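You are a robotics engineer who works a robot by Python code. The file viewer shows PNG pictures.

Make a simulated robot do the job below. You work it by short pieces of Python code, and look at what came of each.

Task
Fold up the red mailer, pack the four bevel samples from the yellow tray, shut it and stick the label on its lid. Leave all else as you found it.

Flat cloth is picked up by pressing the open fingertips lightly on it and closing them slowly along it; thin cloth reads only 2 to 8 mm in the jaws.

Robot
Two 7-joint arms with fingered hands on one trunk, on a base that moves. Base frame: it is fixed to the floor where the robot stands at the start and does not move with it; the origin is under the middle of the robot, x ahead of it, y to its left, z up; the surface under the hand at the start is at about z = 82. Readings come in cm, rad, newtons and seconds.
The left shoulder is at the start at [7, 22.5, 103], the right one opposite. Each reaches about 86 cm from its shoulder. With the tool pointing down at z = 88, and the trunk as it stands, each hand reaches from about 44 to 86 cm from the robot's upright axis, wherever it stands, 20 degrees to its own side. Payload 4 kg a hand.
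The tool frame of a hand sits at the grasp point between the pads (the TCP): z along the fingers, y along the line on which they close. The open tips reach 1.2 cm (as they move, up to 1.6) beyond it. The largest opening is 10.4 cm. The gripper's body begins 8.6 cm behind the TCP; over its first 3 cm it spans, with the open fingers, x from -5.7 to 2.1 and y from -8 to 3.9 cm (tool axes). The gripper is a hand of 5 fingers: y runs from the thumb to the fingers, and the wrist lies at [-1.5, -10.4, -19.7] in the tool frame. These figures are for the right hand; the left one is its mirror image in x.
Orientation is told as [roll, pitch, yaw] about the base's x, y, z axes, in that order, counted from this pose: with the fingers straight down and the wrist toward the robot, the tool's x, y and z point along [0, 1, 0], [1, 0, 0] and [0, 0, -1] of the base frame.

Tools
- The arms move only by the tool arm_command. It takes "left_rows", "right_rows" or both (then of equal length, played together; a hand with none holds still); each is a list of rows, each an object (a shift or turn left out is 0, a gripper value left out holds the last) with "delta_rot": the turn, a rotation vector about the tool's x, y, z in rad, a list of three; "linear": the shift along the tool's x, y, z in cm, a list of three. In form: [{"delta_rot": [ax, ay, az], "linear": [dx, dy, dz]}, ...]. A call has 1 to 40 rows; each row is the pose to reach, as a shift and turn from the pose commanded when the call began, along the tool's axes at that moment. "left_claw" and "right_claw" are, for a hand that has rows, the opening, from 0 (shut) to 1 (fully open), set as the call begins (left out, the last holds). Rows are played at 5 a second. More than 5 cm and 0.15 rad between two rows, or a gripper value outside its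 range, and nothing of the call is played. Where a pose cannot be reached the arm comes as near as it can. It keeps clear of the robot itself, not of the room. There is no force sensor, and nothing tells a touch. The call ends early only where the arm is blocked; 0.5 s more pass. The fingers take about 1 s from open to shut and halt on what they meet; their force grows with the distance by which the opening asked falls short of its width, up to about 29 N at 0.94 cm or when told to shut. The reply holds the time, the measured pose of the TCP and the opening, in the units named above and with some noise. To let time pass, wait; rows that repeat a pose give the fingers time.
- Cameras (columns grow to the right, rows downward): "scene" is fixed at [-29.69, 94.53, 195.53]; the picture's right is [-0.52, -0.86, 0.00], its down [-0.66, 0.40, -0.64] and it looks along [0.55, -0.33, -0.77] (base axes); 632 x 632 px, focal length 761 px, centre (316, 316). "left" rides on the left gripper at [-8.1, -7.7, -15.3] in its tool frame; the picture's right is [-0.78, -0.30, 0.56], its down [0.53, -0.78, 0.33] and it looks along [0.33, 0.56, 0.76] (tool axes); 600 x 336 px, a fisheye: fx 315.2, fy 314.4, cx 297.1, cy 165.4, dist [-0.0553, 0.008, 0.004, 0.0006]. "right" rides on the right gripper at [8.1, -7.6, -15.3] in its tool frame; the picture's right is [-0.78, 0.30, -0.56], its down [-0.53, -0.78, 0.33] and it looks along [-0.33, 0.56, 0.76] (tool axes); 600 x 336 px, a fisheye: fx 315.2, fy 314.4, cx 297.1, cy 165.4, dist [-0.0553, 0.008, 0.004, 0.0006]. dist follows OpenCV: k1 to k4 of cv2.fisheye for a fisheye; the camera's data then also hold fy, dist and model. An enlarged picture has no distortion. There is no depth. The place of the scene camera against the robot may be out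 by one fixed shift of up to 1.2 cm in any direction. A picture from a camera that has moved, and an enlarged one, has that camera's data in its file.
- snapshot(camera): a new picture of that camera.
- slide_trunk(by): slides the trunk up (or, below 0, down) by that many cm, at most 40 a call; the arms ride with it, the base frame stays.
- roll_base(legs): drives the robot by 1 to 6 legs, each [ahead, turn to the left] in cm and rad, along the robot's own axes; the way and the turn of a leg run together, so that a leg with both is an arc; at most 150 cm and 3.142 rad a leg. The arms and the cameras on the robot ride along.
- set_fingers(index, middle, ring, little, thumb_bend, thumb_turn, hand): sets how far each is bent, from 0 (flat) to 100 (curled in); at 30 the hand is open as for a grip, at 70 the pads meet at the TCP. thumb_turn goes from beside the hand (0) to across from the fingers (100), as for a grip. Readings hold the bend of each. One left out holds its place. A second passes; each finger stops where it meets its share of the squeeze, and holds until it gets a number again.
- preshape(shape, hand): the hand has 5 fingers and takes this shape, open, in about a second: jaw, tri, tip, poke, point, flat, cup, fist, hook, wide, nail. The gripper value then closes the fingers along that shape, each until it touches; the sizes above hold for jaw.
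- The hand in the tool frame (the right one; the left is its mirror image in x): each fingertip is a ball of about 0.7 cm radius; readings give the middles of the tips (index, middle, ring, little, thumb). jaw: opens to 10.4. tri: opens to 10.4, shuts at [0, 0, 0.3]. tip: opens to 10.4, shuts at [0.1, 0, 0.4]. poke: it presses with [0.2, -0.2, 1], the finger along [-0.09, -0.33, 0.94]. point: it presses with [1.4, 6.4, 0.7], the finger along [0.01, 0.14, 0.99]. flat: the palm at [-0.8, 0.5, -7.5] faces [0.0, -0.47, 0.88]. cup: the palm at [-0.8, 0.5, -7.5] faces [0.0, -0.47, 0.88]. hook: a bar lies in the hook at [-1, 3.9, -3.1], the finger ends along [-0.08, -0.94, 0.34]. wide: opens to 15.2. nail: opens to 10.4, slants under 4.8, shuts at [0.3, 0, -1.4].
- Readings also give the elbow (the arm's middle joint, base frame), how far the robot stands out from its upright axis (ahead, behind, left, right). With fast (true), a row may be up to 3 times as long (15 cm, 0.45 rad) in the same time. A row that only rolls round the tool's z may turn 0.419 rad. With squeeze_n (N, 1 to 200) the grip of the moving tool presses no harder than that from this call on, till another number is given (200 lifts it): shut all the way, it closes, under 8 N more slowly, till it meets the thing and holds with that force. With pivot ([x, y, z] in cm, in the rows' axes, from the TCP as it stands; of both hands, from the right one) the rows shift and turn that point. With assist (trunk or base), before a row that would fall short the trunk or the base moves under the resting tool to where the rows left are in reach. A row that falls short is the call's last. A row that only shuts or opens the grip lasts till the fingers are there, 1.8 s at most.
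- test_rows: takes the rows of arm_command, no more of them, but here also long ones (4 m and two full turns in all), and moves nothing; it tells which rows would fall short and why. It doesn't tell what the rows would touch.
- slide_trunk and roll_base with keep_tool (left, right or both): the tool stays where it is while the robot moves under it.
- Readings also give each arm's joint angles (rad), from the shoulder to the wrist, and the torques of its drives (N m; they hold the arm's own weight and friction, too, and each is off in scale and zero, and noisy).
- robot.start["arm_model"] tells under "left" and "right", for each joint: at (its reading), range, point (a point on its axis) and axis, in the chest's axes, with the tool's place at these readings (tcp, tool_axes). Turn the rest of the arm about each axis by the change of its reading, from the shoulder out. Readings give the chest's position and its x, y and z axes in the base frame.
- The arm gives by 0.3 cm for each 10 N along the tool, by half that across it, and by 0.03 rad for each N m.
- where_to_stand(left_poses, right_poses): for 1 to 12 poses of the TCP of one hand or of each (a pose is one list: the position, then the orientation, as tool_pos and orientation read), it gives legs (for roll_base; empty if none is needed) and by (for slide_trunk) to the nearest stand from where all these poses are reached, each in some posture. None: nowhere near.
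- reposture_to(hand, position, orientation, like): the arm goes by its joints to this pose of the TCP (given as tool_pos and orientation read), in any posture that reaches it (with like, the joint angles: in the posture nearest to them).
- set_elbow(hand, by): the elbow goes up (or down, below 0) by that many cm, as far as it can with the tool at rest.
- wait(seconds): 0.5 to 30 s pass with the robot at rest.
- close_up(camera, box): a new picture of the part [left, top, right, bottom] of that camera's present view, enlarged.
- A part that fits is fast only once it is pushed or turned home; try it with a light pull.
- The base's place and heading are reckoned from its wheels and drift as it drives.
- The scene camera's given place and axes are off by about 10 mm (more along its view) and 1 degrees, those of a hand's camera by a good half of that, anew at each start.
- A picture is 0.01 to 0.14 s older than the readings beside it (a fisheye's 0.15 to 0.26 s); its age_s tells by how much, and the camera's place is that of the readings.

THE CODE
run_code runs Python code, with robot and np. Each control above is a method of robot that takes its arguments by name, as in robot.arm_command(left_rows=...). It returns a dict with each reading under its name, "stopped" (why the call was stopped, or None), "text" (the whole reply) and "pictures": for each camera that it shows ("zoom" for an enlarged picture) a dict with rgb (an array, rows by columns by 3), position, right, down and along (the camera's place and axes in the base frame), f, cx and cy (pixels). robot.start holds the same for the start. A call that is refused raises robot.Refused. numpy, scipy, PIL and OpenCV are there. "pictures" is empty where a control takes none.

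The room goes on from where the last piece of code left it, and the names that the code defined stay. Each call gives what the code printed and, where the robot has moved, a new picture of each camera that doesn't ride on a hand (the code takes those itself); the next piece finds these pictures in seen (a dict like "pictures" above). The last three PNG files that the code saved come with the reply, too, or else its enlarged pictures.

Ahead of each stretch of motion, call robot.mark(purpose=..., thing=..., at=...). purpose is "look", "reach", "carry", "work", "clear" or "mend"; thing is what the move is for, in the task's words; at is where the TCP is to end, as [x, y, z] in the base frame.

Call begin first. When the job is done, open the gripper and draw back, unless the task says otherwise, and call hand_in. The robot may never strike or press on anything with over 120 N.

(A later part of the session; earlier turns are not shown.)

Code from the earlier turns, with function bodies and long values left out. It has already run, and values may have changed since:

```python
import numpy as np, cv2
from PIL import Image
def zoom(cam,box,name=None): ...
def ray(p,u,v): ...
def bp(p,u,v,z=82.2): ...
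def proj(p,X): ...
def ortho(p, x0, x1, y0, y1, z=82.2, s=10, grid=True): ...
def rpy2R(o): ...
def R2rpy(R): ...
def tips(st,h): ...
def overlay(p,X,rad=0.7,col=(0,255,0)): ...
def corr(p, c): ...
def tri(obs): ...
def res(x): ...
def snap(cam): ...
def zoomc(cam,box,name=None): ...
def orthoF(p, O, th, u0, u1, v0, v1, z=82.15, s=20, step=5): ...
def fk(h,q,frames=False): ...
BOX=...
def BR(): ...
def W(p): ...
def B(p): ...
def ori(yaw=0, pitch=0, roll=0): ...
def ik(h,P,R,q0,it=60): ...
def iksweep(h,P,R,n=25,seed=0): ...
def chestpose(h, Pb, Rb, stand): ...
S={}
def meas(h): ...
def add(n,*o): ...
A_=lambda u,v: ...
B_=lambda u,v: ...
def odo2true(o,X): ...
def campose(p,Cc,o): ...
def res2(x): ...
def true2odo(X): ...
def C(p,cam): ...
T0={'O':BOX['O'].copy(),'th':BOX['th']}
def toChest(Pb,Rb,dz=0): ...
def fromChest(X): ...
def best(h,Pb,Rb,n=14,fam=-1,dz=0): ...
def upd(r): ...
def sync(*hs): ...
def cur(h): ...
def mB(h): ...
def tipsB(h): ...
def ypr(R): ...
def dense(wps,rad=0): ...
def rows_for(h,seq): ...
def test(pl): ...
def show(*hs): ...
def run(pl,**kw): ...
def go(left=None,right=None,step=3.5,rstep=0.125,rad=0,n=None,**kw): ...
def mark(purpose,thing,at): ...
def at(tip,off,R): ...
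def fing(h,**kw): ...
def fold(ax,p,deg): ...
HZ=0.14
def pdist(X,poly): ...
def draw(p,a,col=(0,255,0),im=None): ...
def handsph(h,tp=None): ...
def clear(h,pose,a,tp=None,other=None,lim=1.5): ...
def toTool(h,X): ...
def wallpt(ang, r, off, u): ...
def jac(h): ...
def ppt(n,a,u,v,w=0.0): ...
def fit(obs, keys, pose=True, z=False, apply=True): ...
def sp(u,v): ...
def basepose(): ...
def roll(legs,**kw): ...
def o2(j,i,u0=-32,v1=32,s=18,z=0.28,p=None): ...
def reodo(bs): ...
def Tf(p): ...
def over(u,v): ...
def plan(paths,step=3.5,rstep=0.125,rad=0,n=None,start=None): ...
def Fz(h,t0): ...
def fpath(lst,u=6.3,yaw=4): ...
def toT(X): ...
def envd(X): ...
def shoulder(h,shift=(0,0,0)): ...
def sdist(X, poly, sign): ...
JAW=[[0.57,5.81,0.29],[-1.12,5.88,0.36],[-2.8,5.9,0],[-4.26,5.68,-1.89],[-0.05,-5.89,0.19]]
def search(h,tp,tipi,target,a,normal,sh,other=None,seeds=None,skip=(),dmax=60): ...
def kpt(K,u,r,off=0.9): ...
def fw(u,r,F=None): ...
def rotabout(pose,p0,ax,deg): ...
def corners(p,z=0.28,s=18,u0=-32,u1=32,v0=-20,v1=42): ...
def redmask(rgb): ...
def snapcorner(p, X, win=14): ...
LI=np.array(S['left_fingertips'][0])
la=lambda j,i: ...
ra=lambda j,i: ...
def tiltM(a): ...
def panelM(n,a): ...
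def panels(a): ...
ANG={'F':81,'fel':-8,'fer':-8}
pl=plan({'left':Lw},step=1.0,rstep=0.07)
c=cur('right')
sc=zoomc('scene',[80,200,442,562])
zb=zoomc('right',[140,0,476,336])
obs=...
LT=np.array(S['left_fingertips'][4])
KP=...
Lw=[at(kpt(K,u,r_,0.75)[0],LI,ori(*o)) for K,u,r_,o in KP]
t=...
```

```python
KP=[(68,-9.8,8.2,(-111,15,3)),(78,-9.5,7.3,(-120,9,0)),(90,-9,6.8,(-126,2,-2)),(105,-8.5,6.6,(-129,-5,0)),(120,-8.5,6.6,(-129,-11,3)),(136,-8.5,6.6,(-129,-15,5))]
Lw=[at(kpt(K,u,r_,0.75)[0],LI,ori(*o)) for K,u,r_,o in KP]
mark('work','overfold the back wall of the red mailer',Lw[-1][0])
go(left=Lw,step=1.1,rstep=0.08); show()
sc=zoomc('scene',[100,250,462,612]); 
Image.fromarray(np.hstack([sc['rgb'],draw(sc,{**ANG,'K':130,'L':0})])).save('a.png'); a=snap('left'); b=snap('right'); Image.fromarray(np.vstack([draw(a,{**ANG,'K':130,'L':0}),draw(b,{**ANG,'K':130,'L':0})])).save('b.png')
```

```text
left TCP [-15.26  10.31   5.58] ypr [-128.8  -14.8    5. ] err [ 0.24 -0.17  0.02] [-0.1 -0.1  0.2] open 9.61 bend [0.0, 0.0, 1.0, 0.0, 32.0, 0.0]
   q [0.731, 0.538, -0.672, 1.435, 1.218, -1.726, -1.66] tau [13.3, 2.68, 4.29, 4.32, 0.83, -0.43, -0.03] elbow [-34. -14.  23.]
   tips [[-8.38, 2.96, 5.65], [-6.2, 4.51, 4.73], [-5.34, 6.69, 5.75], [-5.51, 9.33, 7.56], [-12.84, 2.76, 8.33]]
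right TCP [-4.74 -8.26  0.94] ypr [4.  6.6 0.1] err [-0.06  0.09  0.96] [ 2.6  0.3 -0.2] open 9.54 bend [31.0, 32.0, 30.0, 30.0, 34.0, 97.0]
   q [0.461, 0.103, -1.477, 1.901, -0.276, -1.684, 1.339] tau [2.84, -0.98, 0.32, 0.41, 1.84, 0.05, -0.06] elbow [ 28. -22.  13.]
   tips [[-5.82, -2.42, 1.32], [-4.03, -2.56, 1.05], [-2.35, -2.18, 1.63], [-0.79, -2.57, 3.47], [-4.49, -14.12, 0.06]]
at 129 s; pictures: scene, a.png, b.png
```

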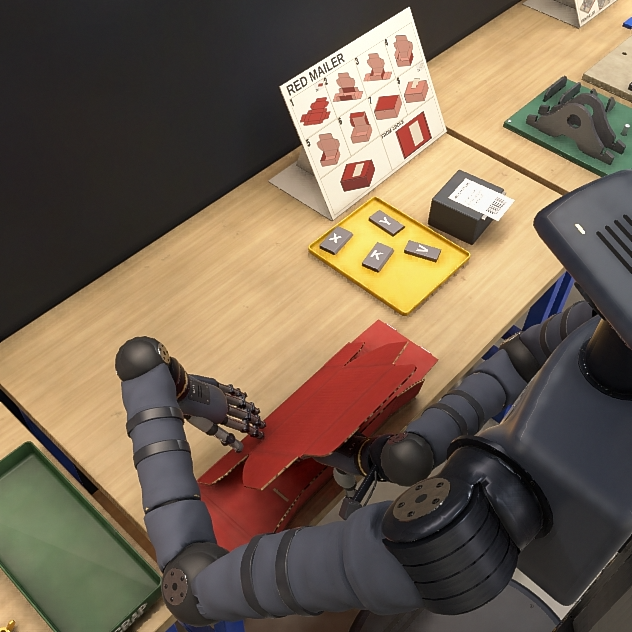

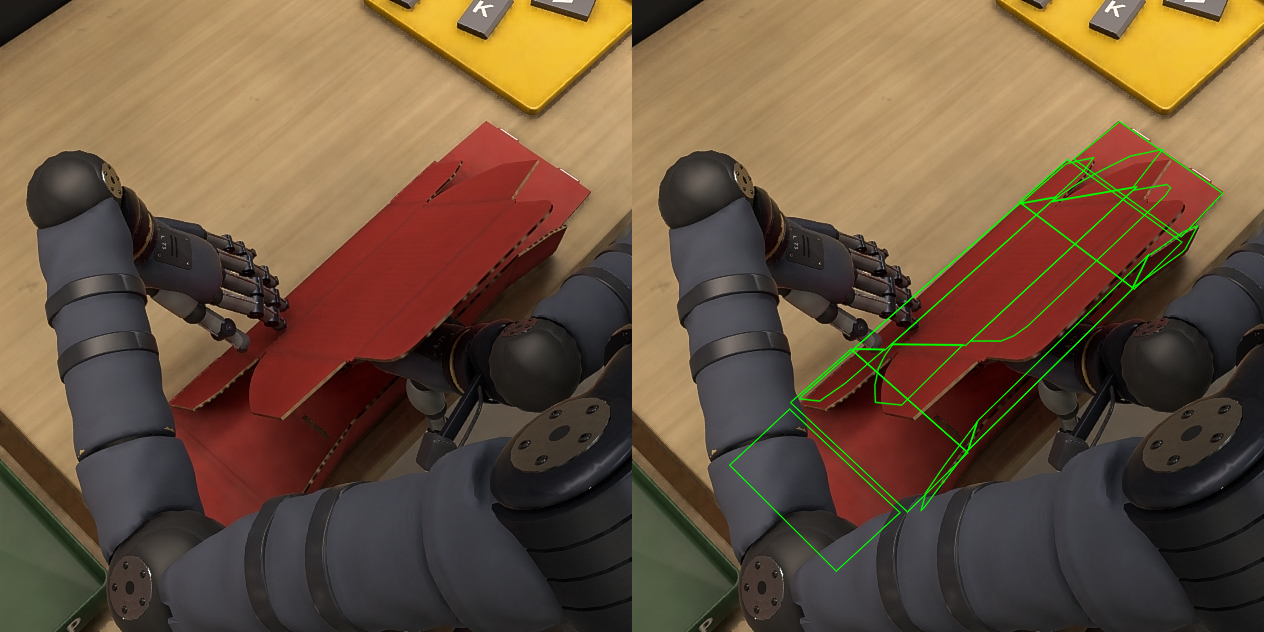

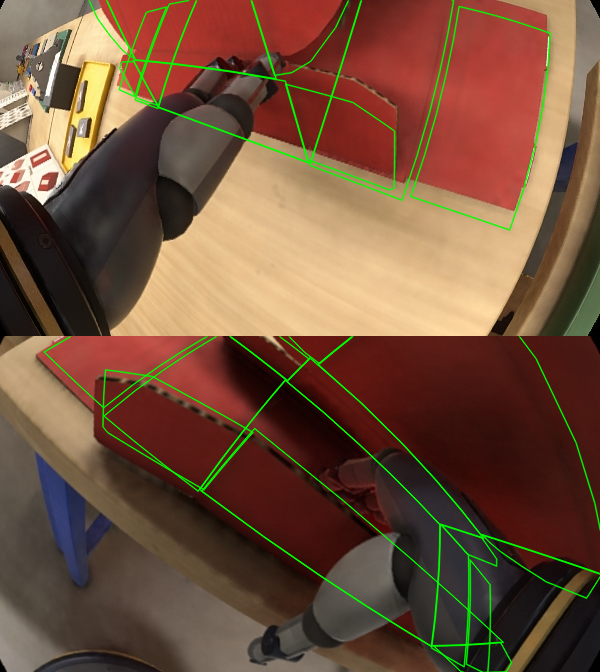

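```python
ANG.update(K=135,L=0,fl=0)
obs=[(sc,'ir',27.65,7.1,.14,487,121),(sc,'ir',27.65,-7.1,.14,591,192),(sc,'fr',17.6,27.25,-.14,538,160),(sc,'fl',-17.6,27.25,-.14,281,417),(sc,'fl',-17.6,21.85,-.14,250,412),(sc,'ker',19.05,13.45,-.14,461,161),(sc,'L',-11.1,30.2,-.14,350,360),(sc,'L',11.1,30.2,-.14,515,199),
(a,'il',-27.65,7.1,.14,517,211),(a,'il',-27.65,-7.1,.14,546,14),(a,'ol',-19.75,7.8,.14,405,183),(a,'kel',-19.05,13.45,-.14,397,105),(b,'il',-27.65,-7.1,.14,36,20)]
fit(obs,['K','L','fl','kel','ker'])
Image.fromarray(np.hstack([draw(sc,ANG)[:600,:600],np.vstack([draw(a,ANG),draw(b,ANG)])[:600]])).save('a.png')
```

```text
shift [ 0.015 -0.642  0.   ] turn 1.3 {'K': 142.1, 'L': -13.1, 'fl': 0.3, 'kel': -7.5, 'ker': -8.1} res [0.07 0.12 0.11 0.22 0.28 0.23 0.09 0.08 0.06 0.17 0.26 0.28 0.24]
at 129 s; pictures: a.png
```

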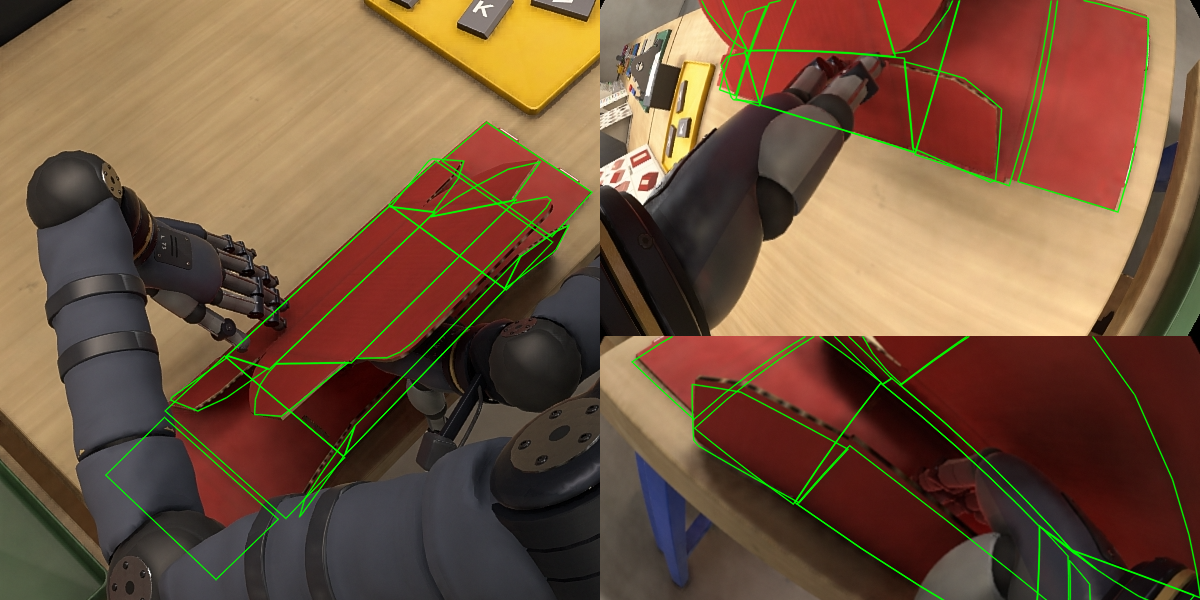

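```python
KP=[(125,-8.5,6.6,(-129,-12,3)),(108,-8.5,6.6,(-129,-5,0)),(92,-9,6.7,(-126,2,-2)),(78,-9.5,7.0,(-121,8,-2)),(68,-10.5,7.0,(-117,12,-2))]
Lw=[at(kpt(K,u,r_,0.85)[0],LI,ori(*o)) for K,u,r_,o in KP]
Lw+=[at([-16,11.5,6.5],LI,ori(-113,12,-2)),at([-23,10.5,9],LI,ori(-105,8,0))]
for p in Lw[3:]: print(clear('left',p,{**ANG,'K':77,'L':-5},lim=1))
pl=plan({'left':Lw},step=1.8,rstep=0.1); t=test(pl); print(t)
if 'every row' in t:
    mark('clear','back wall of the red mailer',Lw[-1][0]); run(pl); show()
    sc=zoomc('scene',[100,220,462,582]); a=snap('left'); b=snap('right')
    Image.fromarray(sc['rgb']).save('a.png'); Image.fromarray(np.vstack([a['rgb'],b['rgb']])).save('b.png')
```

```text
[('K', 'indexT', -0.4), ('L', 'indexT', -0.3), ('kel', 'thumbT', 0.8), ('fl', 'indexT', -0.1)]
[('K', 'indexT', 0.8), ('L', 'indexT', 0.9), ('kel', 'thumbT', 0.3), ('fl', 'indexT', 0.9)]
[('kel', 'indexT', 0.6)]
[]
every row is in reach
left fingertips at the last pose, as now bent (base frame): [[31.3, 84.8, 90.9], [33.7, 83.9, 90.5], [35.8, 85.0, 90.9], [37.9, 87.4, 91.8], [28.2, 88.9, 92.6]]
left TCP [-31.5   13.88   5.29] ypr [-105.     7.8   -0.1] err [ 0.07 -0.05 -0.04] [-0.   0.2 -0. ] open 0.03 bend [0.0, 0.0, 1.0, 0.0, 70.0, 0.0]
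   q [0.862, 0.653, -0.492, 0.707, 1.513, -1.801, -1.929] tau [15.7, 5.68, 3.56, 4.25, 0.88, -0.39, 0.07] elbow [-37. -11.  27.]
   tips [[-22.86, 10.46, 9.02], [-21.34, 12.27, 8.54], [-21.67, 14.76, 9.03], [-23.32, 17.38, 9.84], [-27.84, 8.65, 10.72]]
right TCP [-4.97 -7.75  0.87] ypr [2.8 6.2 0.1] err [-0.09 -0.15  0.89] [ 2.2  0.2 -0. ] open 9.56 bend [31.0, 30.0, 30.0, 30.0, 34.0, 97.0]
   q [0.459, 0.105, -1.478, 1.899, -0.272, -1.681, 1.339] tau [4.5, -0.57, 0.98, 0.61, 1.15, -0.26, 0.0] elbow [ 28. -22.  14.]
   tips [[-5.94, -1.89, 1.22], [-4.14, -1.79, 1.03], [-2.46, -1.72, 1.52], [-0.91, -2.13, 3.37], [-4.7, -13.68, 0.05]]
at 137 s; pictures: scene, a.png, b.png
```

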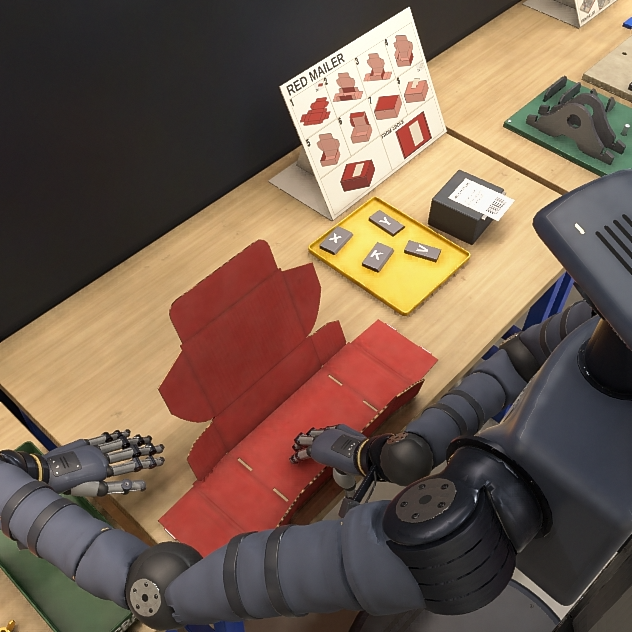

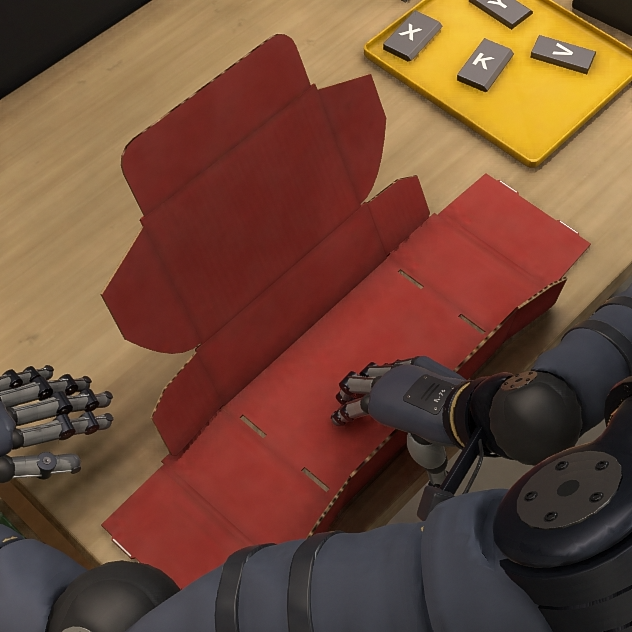

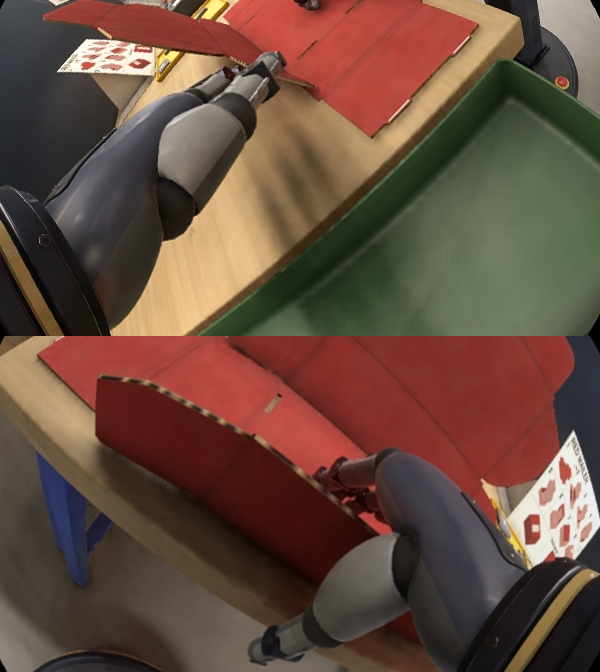

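```python
ANG.update(K=77,L=-8)
obs=[(sc,'ir',27.65,7.1,.14,486,174),(sc,'ir',27.65,-7.1,.14,591,244),(sc,'fr',17.6,27.25,.14,371,74),(sc,'fl',-17.6,27.25,.14,102,296),(sc,'fl',-17.6,21.85,.14,125,339),(sc,'ker',19.05,13.45,.14,416,176),(sc,'L',-11.1,30.2,.14,141,219),(sc,'L',11.1,30.2,.14,313,85),(sc,'K',11.85,15.2,.14,363,203),(sc,'K',-11.85,15.2,.14,197,348),(sc,'kel',-19.05,13.45,.14,153,418),(sc,'il',-27.65,7.1,.14,101,525),
(a,'il',-27.65,7.1,.14,371,137),(b,'il',-27.65,-7.1,.14,37,20),(b,'F',-11.85,-15.2,0,251,100),(b,'fel',-19.05,-13.45,0,97,42),(sc,'fer',19.05,-13.45,0,566,279),(sc,'F',11.85,-15.2,0,517,308),(sc,'F',-11.85,-15.2,0,349,478)]
fit(obs,['K','L','fl','fr','kel','ker','F','fel','fer'])
Image.fromarray(np.hstack([draw(sc,ANG)[:600,:600],np.vstack([draw(a,ANG),draw(b,ANG)])[:600]])).save('a.png')
```

```text
shift [-0.116  0.117  0.   ] turn -0.31 {'K': 62.7, 'L': 3.7, 'fl': 7.2, 'fr': 3.2, 'kel': 10.2, 'ker': 0.2, 'F': 82.4, 'fel': -7.7, 'fer': -8.9} res [0.03 0.05 0.03 0.14 0.09 0.09 0.26 0.12 0.21 0.3  0.05 0.13 0.52 0.15 0.05 0.04 0.16 0.12 0.15]
at 137 s; pictures: a.png
```

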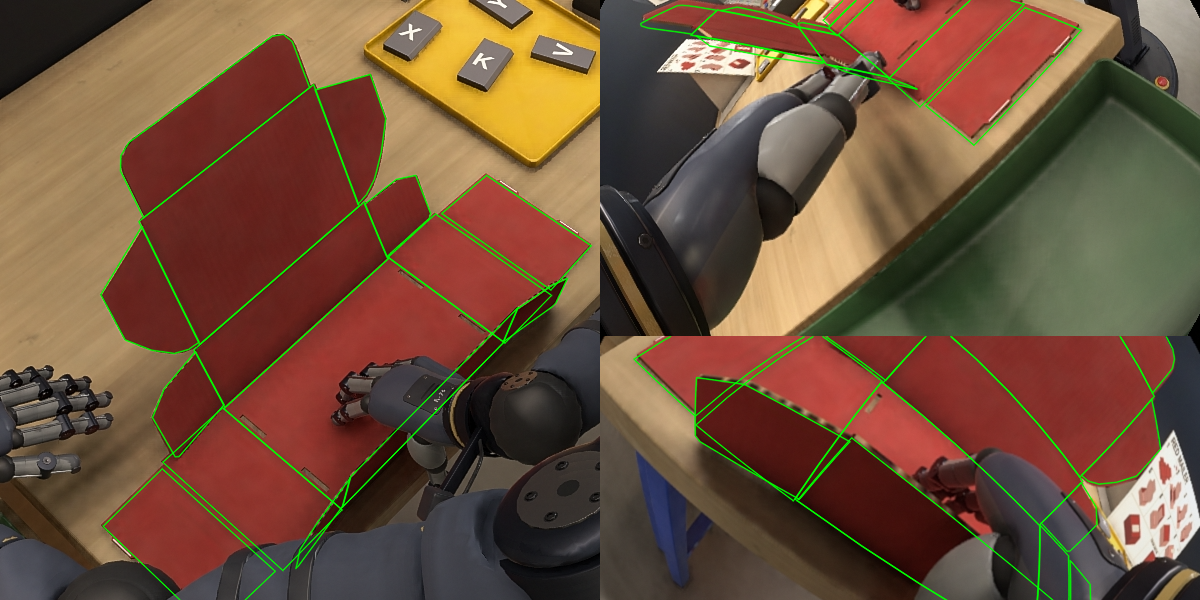

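```python
print('box in table frame',Tf([0,0,0]),np.degrees(BOX['th']-T0['th']),[over(u,-7.8) for u in(-27,-20,0,20,27)],B(S['chest position']))
yw=90-3-2
Ra=ori(yw,0,6)
Rw=[(cur('right')[0]+[0,0,4],ori(6,3,0)),([-2,-7,10.5],ori(30,0,0)),([2.8,-2.5,9.5],ori(75,0,3)),([3,-3,4],Ra),([3,-4.8,1.9],Ra)]
pl=plan({'right':Rw},step=3.2,rad=1.5); print(len(pl['right']),test(pl))
for p in pl['right']: print(p[0].round(1),clear('right',p,ANG,tp=JAW,lim=1.0))
for v in(-5.6,-6.0,-6.3): print(v,clear('right',([3,v,1.9],Ra),ANG,tp=JAW,lim=1.0))
print(Ra@np.array(JAW).T)
```

```text
box in table frame [ 1.333 -2.521  0.   ] 2.1780494442319016 [-2.47, -2.62, -3.04, -3.46, -3.6] [  2.551 -42.746  43.31 ]
16 every row is in reach
right fingertips at the last pose, as now bent (base frame): [[23.3, 61.2, 83.5], [24.9, 61.6, 83.2], [26.6, 62.0, 83.5], [28.3, 62.2, 85.2], [26.6, 49.8, 83.7]]
[-4.7 -7.7  1. ] [('base', 'middleT', 0.1), ('table', 'middleT', 0.4)]
[-4.7 -7.7  3.3] []
[-4.  -7.6  5.6] []
[-3.3 -7.4  7.4] []
[-2.5 -7.1  9.2] []
[-1.8 -6.8 10.4] []
[-1.1 -6.1 10.3] []
[-0.4 -5.5 10.2] []
[ 0.3 -4.8 10. ] []
[ 1.1 -4.1  9.9] []
[ 1.8 -3.5  9.7] []
[ 2.5 -2.8  9.6] []
[ 2.9 -2.7  7.6] []
[ 3.  -3.   4.6] []
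[ 3.  -4.1  2.7] []
[ 3.  -4.8  1.9] [('base', 'middleT', 0.4), ('table', 'middleT', 0.7)]
-5.6 [('base', 'middleT', 0.4), ('F', 'thumbT', 0.9), ('table', 'middleT', 0.7)]
-6.0 [('base', 'middleT', 0.4), ('F', 'thumbT', 0.5), ('table', 'middleT', 0.7)]
-6.3 [('base', 'middleT', 0.4), ('F', 'thumbT', 0.2), ('table', 'middleT', 0.7)]
[[-5.84  -5.764 -5.635 -5.272  5.87 ]
 [-0.089  1.585  3.288  4.912 -0.484]
 [-0.229 -0.475 -0.293  1.434 -0.194]]
at 139 s; pictures: scene
```

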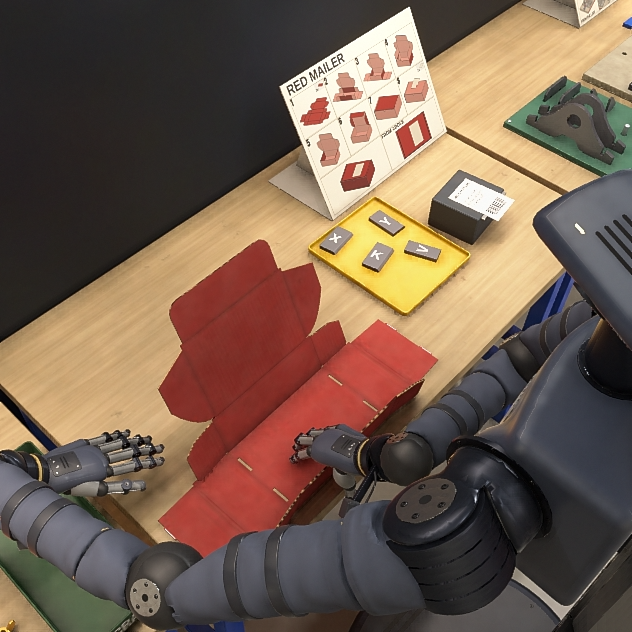

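```python
Rw[-1]=([3,-6.4,1.8],Ra)
pl=plan({'right':Rw},step=3.2,rad=1.5)
mark('reach','inside of the front wall of the red mailer',Rw[-1][0]); run(pl)
mark('work','draw the red mailer out until its side walls overhang',[3,-12.5,1.8])
roll([[-6.2,0]]); sync(); show()
sc=zoomc('scene',[110,240,502,632]); a=snap('left'); b=snap('right')
Image.fromarray(sc['rgb']).save('a.png'); Image.fromarray(np.vstack([a['rgb'],b['rgb']])).save('b.png')
```

```text
[-10.97   44.23    0.255] [-16.89   42.98    0.254]
left TCP [-31.81   7.67   5.13] ypr [-104.7    7.8   -0.2] err [0. 0. 0.] [0. 0. 0.] open 0.03 bend [0.0, 0.0, 1.0, 0.0, 70.0, 0.0]
   q [0.862, 0.653, -0.492, 0.707, 1.513, -1.801, -1.929] tau [16.03, 5.46, 3.68, 4.18, 0.91, -0.49, 0.07] elbow [-38. -18.  27.]
   tips [[-23.14, 4.3, 8.86], [-21.64, 6.11, 8.37], [-21.98, 8.6, 8.86], [-23.65, 11.21, 9.67], [-28.12, 2.46, 10.57]]
right TCP [  2.61 -12.58   1.82] ypr [84.8  0.1  6. ] err [0. 0. 0.] [0. 0. 0.] open 9.74 bend [33.0, 30.0, 30.0, 30.0, 34.0, 97.0]
   q [0.768, 0.532, -1.319, 1.864, 1.183, -0.993, -0.36] tau [12.16, 0.66, 5.81, 3.97, 0.45, 0.63, -0.05] elbow [ 42. -24.  23.]
   tips [[-2.85, -12.67, 1.48], [-3.17, -10.98, 1.24], [-3.05, -9.26, 1.55], [-2.61, -7.59, 3.27], [8.5, -13.21, 1.66]]
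at 147 s; pictures: scene, a.png, b.png
```

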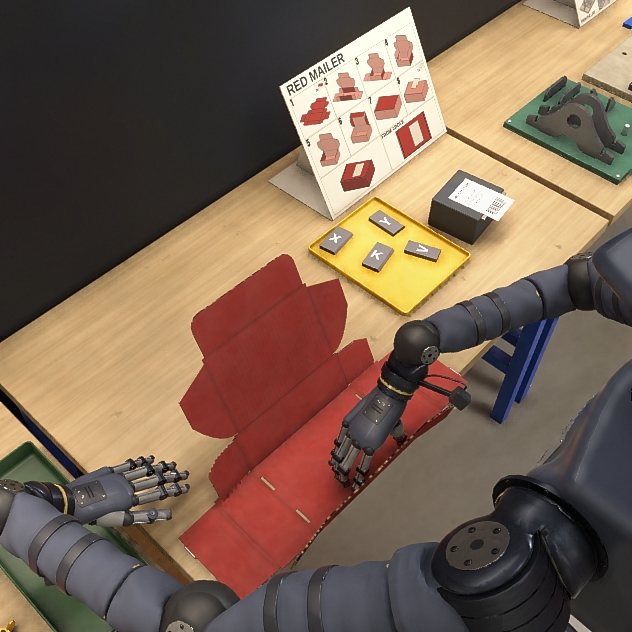

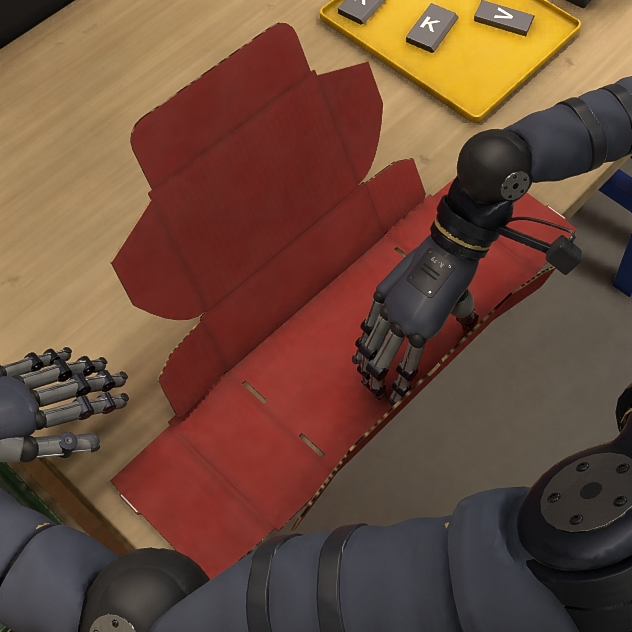

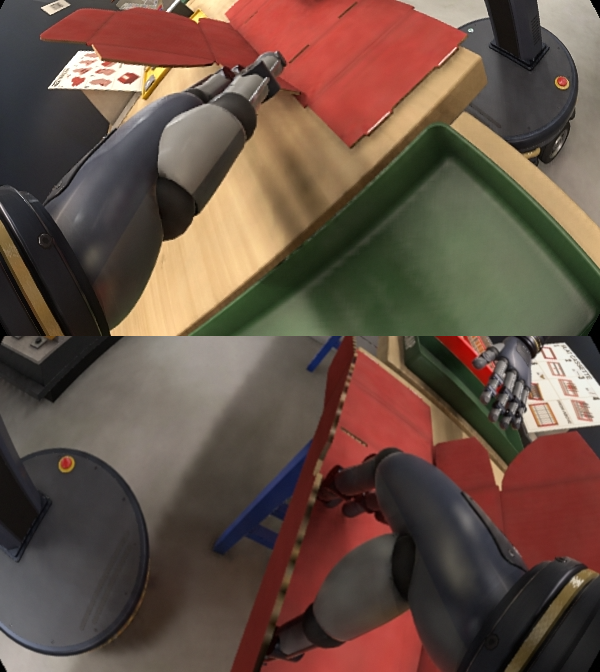

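```python
obs=[(sc,'fr',17.6,27.25,.14,368,62),(sc,'fl',-17.6,27.25,.14,112,264),(sc,'fl',-17.6,21.85,.14,134,305),(sc,'ker',19.05,13.45,.14,413,158),(sc,'L',-11.1,30.2,.14,149,194),(sc,'L',11.1,30.2,.14,313,71),(sc,'K',11.85,15.2,.14,363,182),(sc,'K',-11.85,15.2,.14,204,315),(sc,'kel',-19.05,13.45,.14,160,379),(sc,'il',-27.65,7.1,.14,111,482),(sc,'ir',27.65,-7.1,.14,577,228),(sc,'base',-11.48,-5.6,.14,323,454),(sc,'base',-11.48,5.6,.14,244,382)]
BOX['O']=W([0,-6,0])
fit(obs,['K','L','kel'])
bs={'O':BOX['O'].copy(),'th':BOX['th']}
za=zoomc('left',[210,0,500,170]); zb=zoomc('right',[250,0,600,200])
Image.fromarray(np.hstack([draw(za,ANG),draw(zb,ANG)])).save('a.png')
Image.fromarray(overlay(sc,np.r_[tips(S,'left'),tips(S,'right')])).save('b.png')
print([over(u,-7.8) for u in(-27,-20,0,20,27)],B(S['chest position']))
```

```text
shift [-0.063  0.366  0.   ] turn -2.32 {'K': 61.2, 'L': 1.2, 'kel': 8.7} res [0.08 0.17 0.12 0.06 0.12 0.16 0.09 0.39 0.1  0.15 0.05 0.08 0.08]
[2.07, 2.21, 2.6, 2.99, 3.12] [  4.037 -43.053  43.22 ]
at 149 s; pictures: a.png, b.png
```

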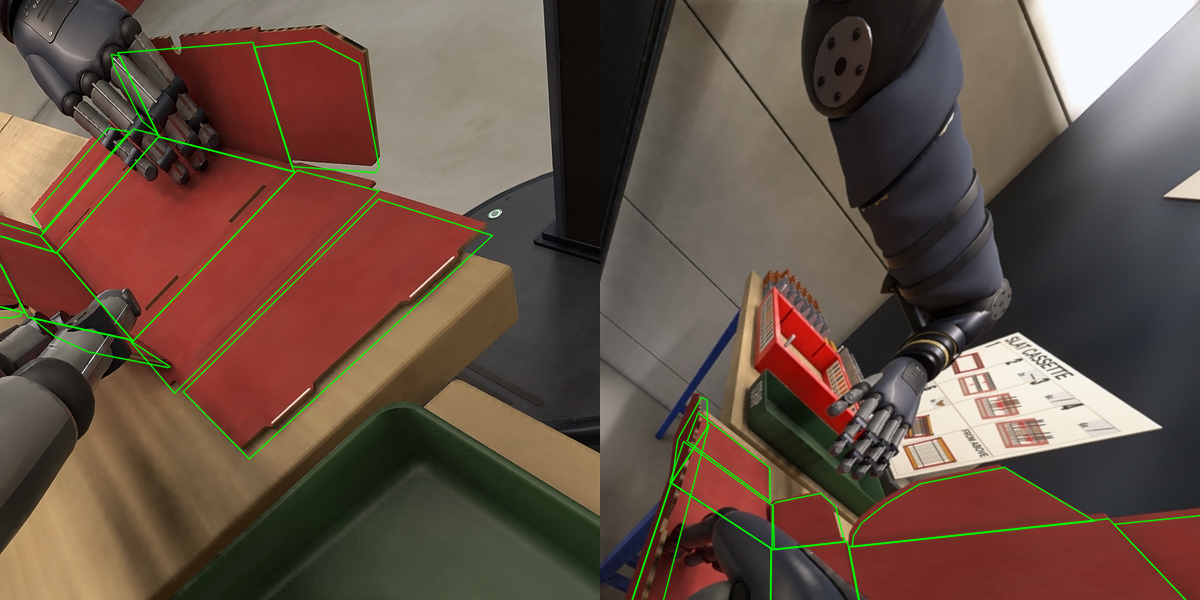

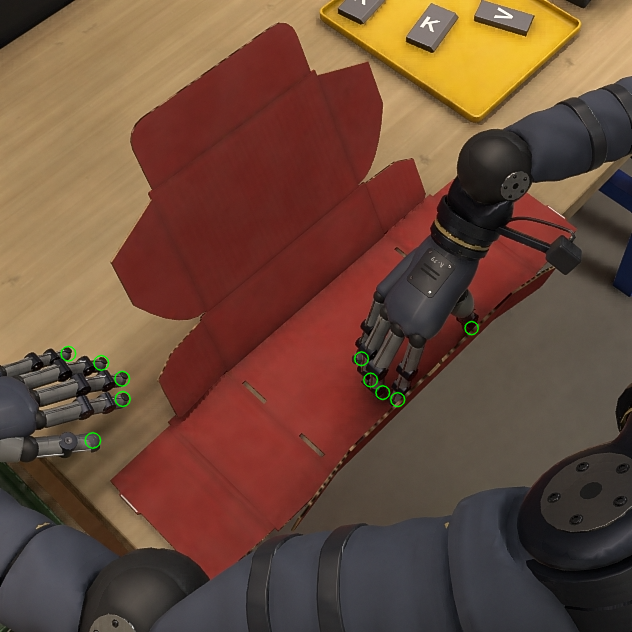

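```python
RH=([5.0,-1.5,0.75],ori(90,0,0)); RHm=(([4.7,-1.4,1.4],RH[1]),JAW)
def earpt(s,fb,e,rad,z,off=0.9):
    # s: side (+1 right), fb: +1 back, -1 front; plan-view point outside the ear at angle e
    a=np.radians(e); d=np.array([s*np.cos(a),-fb*np.sin(a)]); n=np.array([s*np.sin(a),fb*np.cos(a)])
    return np.r_[np.array([s*11.8,fb*7.65])+rad*d+off*n,z]
EP=[(0,5.6,1.3,-135),(15,5.6,1.3,-132),(30,5.5,1.4,-127),(50,5.3,1.8,-116),(70,5.2,2.2,-100),(90,5.1,2.5,-82),(110,5.1,2.5,-62),(130,5.2,2.3,-43),(148,5.4,2.0,-27)]
Lw=[at(earpt(-1,1,e,r_,z),LI,ori(y,-20,0)) for e,r_,z,y in EP]
pre=[at([-20,13.5,6],LI,ori(-128,-14,0)),at([-18,12.8,2],LI,ori(-135,-20,0))]
for p in pre: print('pre',clear('left',p,ANG,lim=1.2))
for (e,r_,z,y),p in zip(EP,Lw):
    print(e,clear('left',p,{**ANG,'K':88,'kel':e},other=RHm,lim=1.0),'|',clear('left',p,{**ANG,'K':62,'kel':e},lim=0.5))
print(test(plan({'left':pre+Lw},step=2,rstep=0.12)))
print(clear('right',RHm[0],{**ANG,'K':95},tp=JAW,lim=2))
```

```text
pre []
pre [('table', 'middleT', 0.5)]
0 [('kel', 'indexT', -0.0), ('ol', 'indexT', 0.6), ('table', 'middleT', -0.2)] | [('kel', 'indexT', -0.9), ('table', 'middleT', -0.2)]
15 [('kel', 'indexT', -0.0), ('ol', 'middleT', -0.3), ('table', 'middleT', -0.2)] | [('kel', 'index', -1.1), ('fl', 'palm', 0.3), ('ol', 'middleT', -0.3), ('table', 'middleT', -0.2)]
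30 [('kel', 'indexT', -0.0), ('ol', 'middleT', -0.4), ('table', 'middleT', -0.1)] | [('kel', 'index', -0.7), ('fl', 'palm', -0.1), ('ol', 'middleT', -0.4), ('table', 'middleT', -0.1)]
50 [('kel', 'middleT', -0.2), ('ol', 'middleT', -0.0), ('table', 'middleT', 0.3)] | [('kel', 'indexT', -0.4), ('ol', 'middleT', -0.0), ('table', 'middleT', 0.3)]
70 [('base', 'middleT', 0.9), ('K', 'ringT', 0.9), ('kel', 'middleT', -0.3), ('fl', 'palm', 0.9), ('ol', 'middleT', 0.4), ('table', 'middleT', 0.7)] | [('kel', 'middleT', -0.2), ('ol', 'middleT', 0.4)]
90 [('base', 'middleT', 0.7), ('K', 'ringT', 0.7), ('kel', 'middleT', -0.4), ('fl', 'palm', 0.3), ('ol', 'middleT', 0.7), ('table', 'middleT', 1.0)] | [('kel', 'middleT', -0.3)]
110 [('base', 'middleT', 0.7), ('K', 'ringT', 0.7), ('kel', 'middleT', -0.4), ('ol', 'middleT', 0.9), ('table', 'middleT', 1.0)] | [('kel', 'middleT', -0.2)]
130 [('base', 'middleT', 0.5), ('K', 'ringT', 0.7), ('kel', 'middleT', -0.4), ('table', 'middleT', 0.8)] | [('base', 'middleT', 0.5), ('kel', 'middleT', -0.1)]
148 [('base', 'middleT', 0.2), ('K', 'ringT', 0.7), ('kel', 'middleT', -0.5), ('table', 'middleT', 0.5)] | [('base', 'middleT', 0.2), ('kel', 'middleT', -0.2), ('table', 'middleT', 0.5)]
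every row is in reach
left fingertips at the last pose, as now bent (base frame): [[24.9, 66.6, 84.1], [26.1, 68.6, 83.2], [25.8, 70.9, 84.0], [24.7, 73.4, 85.8], [21.4, 64.2, 87.6]]
[('base', 'middleT', 0.1), ('L', 'palm', 1.1), ('T', 'wrist', 2.0), ('fr', 'wrist', 0.2), ('or', 'thumbT', 1.0), ('table', 'middleT', 0.3)]
at 151 s; pictures: scene
```

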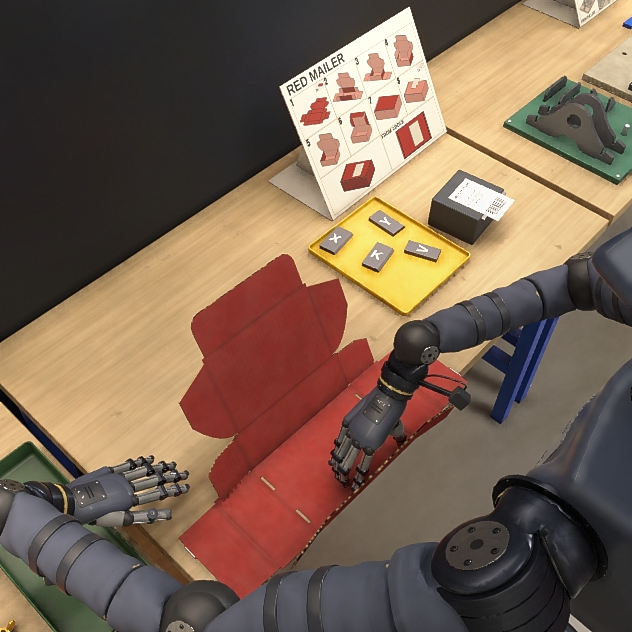

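```python
EP=[(0,5.6,1.5,-135),(15,5.6,1.6,-132),(30,5.5,1.7,-126),(50,5.3,2.0,-113),(70,5.2,2.3,-96),(90,5.1,2.6,-78),(110,5.1,2.6,-58),(130,5.2,2.4,-39),(148,5.4,2.1,-23)]
Lw=[at(earpt(-1,1,e,r_,z),LI,ori(y,-20,12)) for e,r_,z,y in EP]
pre=[at([-20,13.5,6],LI,ori(-128,-14,8)),at([-18,12.6,2],LI,ori(-135,-20,12))]
for p in pre: print('pre',clear('left',p,ANG,lim=1.2))
for (e,r_,z,y),p in zip(EP,Lw): print(e,clear('left',p,{**ANG,'K':88,'kel':e},other=RHm,lim=0.7))
t=test(plan({'left':pre+Lw},step=2,rstep=0.12)); print(t)
if 'every row' in t:
    mark('reach','back left ear of the red mailer',pre[-1][0])
    go(right=[([4.6,-2.5,2.4],ori(89,0,2)),([5,-1.5,2.0],RH[1]),RH],left=pre,step=2,rad=0.8)
    mark('work','fold the back left ear of the red mailer',Lw[3][0])
    go(left=Lw[:4],step=1.1,rstep=0.1); show()
    sc=zoomc('scene',[130,280,450,600]); a=snap('left'); b=zoomc('right',[250,0,600,200])
    Image.fromarray(sc['rgb']).save('a.png'); Image.fromarray(a['rgb']).save('b.png'); Image.fromarray(b['rgb']).save('c.png')
```

```text
pre []
pre [('table', 'middleT', 0.9)]
0 [('kel', 'indexT', -0.1), ('table', 'middleT', 0.4)]
15 [('kel', 'indexT', -0.1), ('ol', 'middleT', 0.3), ('table', 'middleT', 0.5)]
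30 [('kel', 'indexT', -0.1), ('ol', 'middleT', 0.3), ('table', 'middleT', 0.6)]
50 [('kel', 'indexT', -0.1), ('ol', 'middleT', 0.6)]
70 [('kel', 'middleT', -0.1), ('fl', 'palm', 0.6)]
90 [('kel', 'middleT', -0.2), ('fl', 'little', 0.6)]
110 [('kel', 'middleT', -0.2)]
130 [('kel', 'middleT', -0.2)]
148 [('kel', 'middleT', -0.3), ('other ring', 'thumbT', 3.5)]
every row is in reach
left fingertips at the last pose, as now bent (base frame): [[24.9, 66.6, 84.2], [25.9, 68.8, 83.8], [25.5, 70.9, 85.0], [24.2, 72.8, 87.3], [21.5, 63.3, 87.0]]
left TCP [-24.7    8.59   3.47] ypr [-112.9  -20.1   12.1] err [-0.1 -0.2  0.2] [0.2 0.1 0.1] open 9.58 bend [1.0, 1.0, 1.0, 0.0, 70.0, 0.0]
   q [0.529, 0.789, -0.586, 1.604, 1.204, -1.452, -1.555] tau [11.16, 6.06, 5.75, 5.01, 1.07, 0.05, 0.0] elbow [-41. -22.  23.]
   tips [[-15.97, 3.83, 2.3], [-14.45, 5.82, 1.93], [-14.17, 7.98, 3.16], [-15.01, 10.15, 5.35], [-20.14, 1.73, 5.05]]
right TCP [ 4.95 -1.59  1.38] ypr [90.2  1.4 -0.3] err [-0.05 -0.09  0.63] [0.3 1.4 0.2] open 9.59 bend [31.0, 30.0, 30.0, 30.0, 35.0, 97.0]
   q [0.801, 0.552, -1.288, 1.756, 1.262, -0.948, -0.595] tau [10.13, 1.14, 2.46, 1.38, -0.35, 0.15, 0.02] elbow [ 43. -16.  23.]
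   tips [[-0.76, -2.22, 1.24], [-0.98, -0.49, 1.21], [-1.0, 1.19, 1.55], [-0.68, 2.7, 3.44], [10.82, -1.54, 1.17]]
at 160 s; pictures: scene, a.png, b.png, c.png
```

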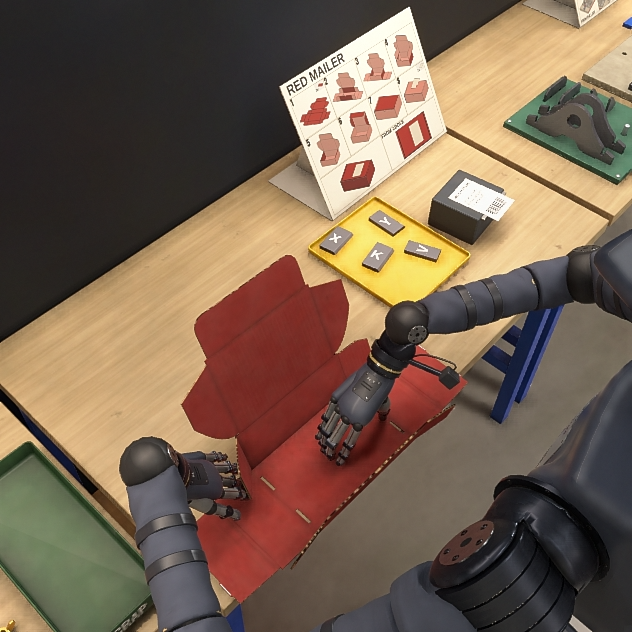

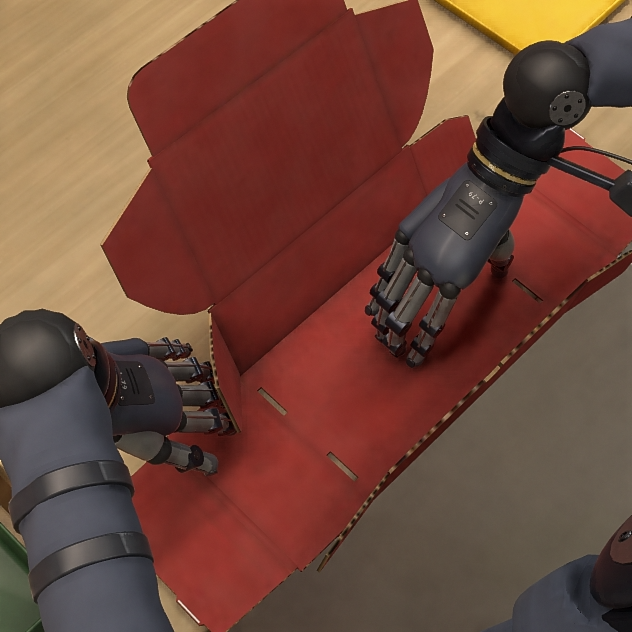

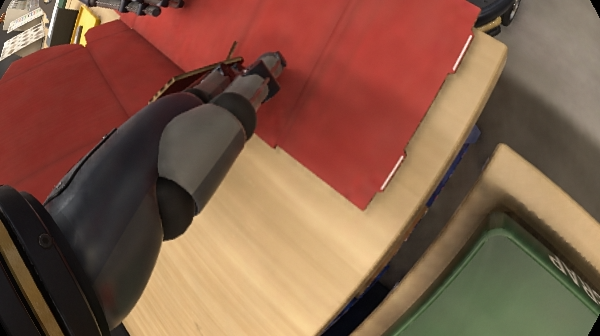

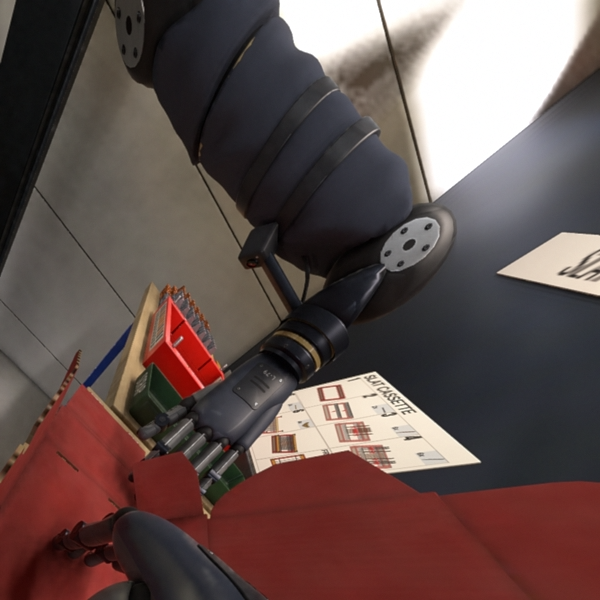

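```python
EP=[(70,5.2,2.8,-96),(90,5.1,3.2,-78),(110,5.1,3.3,-58),(130,5.2,3.1,-39),(148,5.4,2.7,-23)]
Lw=[at(earpt(-1,1,e,r_,z),LI,ori(y,-20,12)) for e,r_,z,y in EP]
mark('work','fold the back left ear of the red mailer',Lw[-1][0])
go(left=Lw,step=1.5,rstep=0.13); show('left')
sc=zoomc('scene',[130,280,450,600]); a=snap('left'); b=zoomc('right',[300,0,480,120])
Image.fromarray(sc['rgb']).save('a.png'); Image.fromarray(a['rgb']).save('b.png'); Image.fromarray(b['rgb']).save('c.png')
```

```text
left TCP [-12.51  -5.1    4.12] ypr [-23.1 -19.6  12.2] err [-0.19 -0.42  0.15] [ 0.4 -0.  -0.2] open 0.0 bend [0.0, 0.0, 1.0, 0.0, 70.0, 0.0]
   q [0.187, 0.476, -0.616, 2.204, 0.222, -1.819, 0.332] tau [7.72, 1.81, 3.36, 5.53, -0.18, 0.36, 0.06] elbow [-33. -28.  14.]
   tips [[-7.84, 3.62, 3.07], [-9.64, 5.4, 2.73], [-11.84, 5.42, 3.9], [-14.03, 4.57, 6.08], [-5.63, -0.59, 5.76]]
at 165 s; pictures: scene, a.png, b.png, c.png
```

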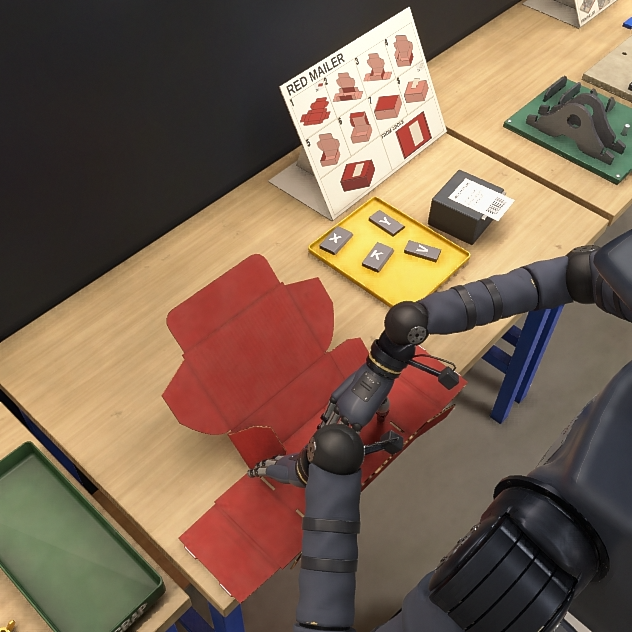

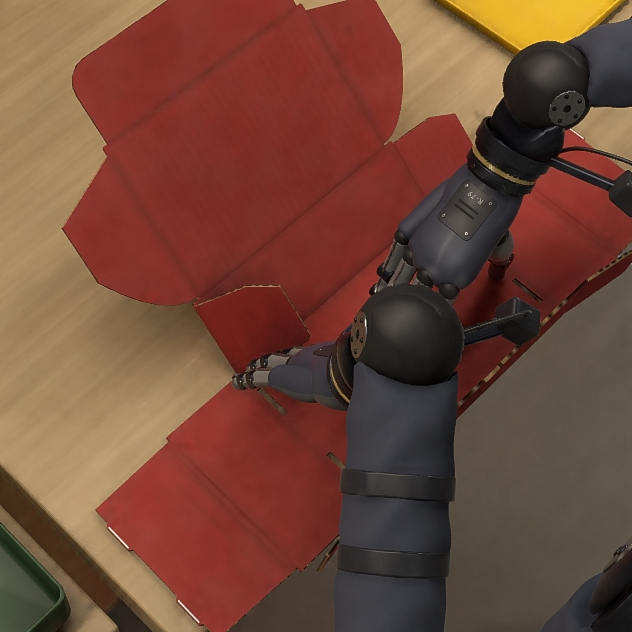

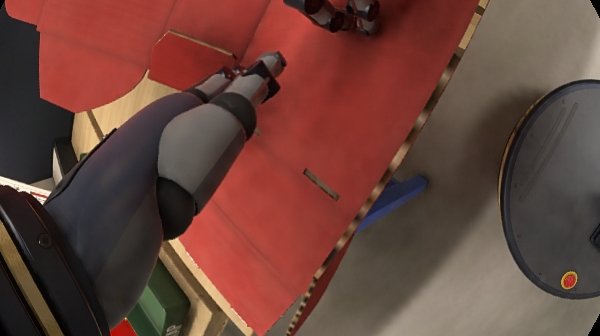

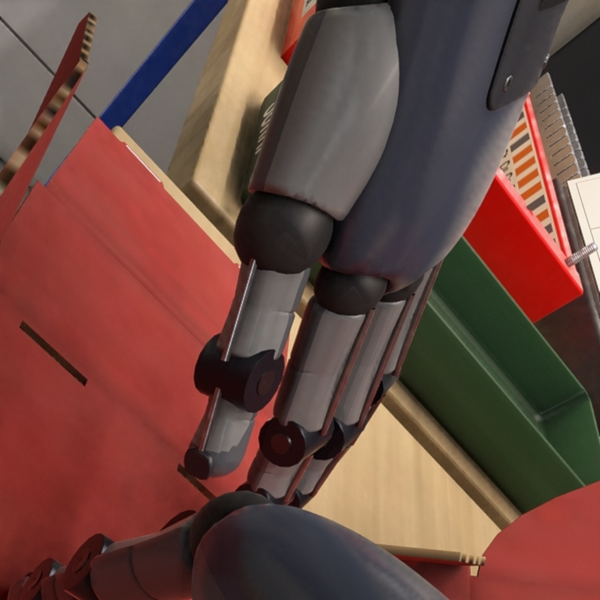

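```python
ANG.update(K=42,kel=125)
obs=[(sc,'fl',-17.6,27.25,.14,63,229),(sc,'fl',-17.6,21.85,.14,99,283),(sc,'ker',19.05,13.45,.14,457,114),(sc,'L',-11.1,30.2,.14,103,149),(sc,'L',11.1,30.2,.14,299,4),(sc,'K',11.85,15.2,.14,390,142),(sc,'K',-11.85,15.2,.14,192,303),(sc,'kel',-19.05,13.45,0,280,287),(sc,'kel',-16.55,14.7,0,246,287),(sc,'kel',-19.05,8.35,0,310,337),(sc,'il',-27.65,7.1,.14,96,510),(sc,'base',11.48,-5.6,.14,542,300),(sc,'ol',-19.75,7.8,.14,168,437)]
fit(obs,['K','L','kel'])
EP=[(128,5.2,3.1,-41),(108,5.1,3.3,-56),(88,5.1,3.3,-70),(68,5.3,3.4,-80),(50,5.8,3.8,-84)]
Lw=[at(earpt(-1,1,e,r_,z),LI,ori(y,-20,12)) for e,r_,z,y in EP]+[at([-21,1.5,7],LI,ori(-80,-12,6))]
mark('clear','back left ear of the red mailer',Lw[-1][0])
go(left=Lw,step=2.2,rstep=0.14); show('left')
sc=zoomc('scene',[130,280,450,600]); a=snap('left'); b=zoomc('right',[300,0,520,150])
Image.fromarray(sc['rgb']).save('a.png'); Image.fromarray(a['rgb']).save('b.png'); Image.fromarray(b['rgb']).save('c.png')
```

```text
shift [-0.037 -0.025  0.   ] turn -0.14 {'K': 45.2, 'L': -1.1, 'kel': 135.4} res [0.12 0.06 0.2  0.12 0.12 0.2  0.23 0.1  0.07 0.04 0.07 0.09 0.07]
left TCP [-31.06   0.65   6.86] ypr [-80.2 -11.9   6.1] err [-0.15 -0.25  0.06] [ 0.1 -0.1 -0.2] open 0.0 bend [0.0, 0.0, 1.0, 0.0, 70.0, 0.0]
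   q [0.178, 1.082, -0.288, 1.84, 1.41, -1.306, -1.068] tau [8.73, 9.52, 6.12, 3.24, 0.47, 0.3, 0.1] elbow [-47. -30.  28.]
   tips [[-21.14, 1.24, 7.22], [-20.71, 3.61, 6.75], [-21.79, 5.64, 7.6], [-23.96, 7.22, 9.36], [-23.95, -2.64, 9.86]]
at 169 s; pictures: scene, a.png, b.png, c.png
```

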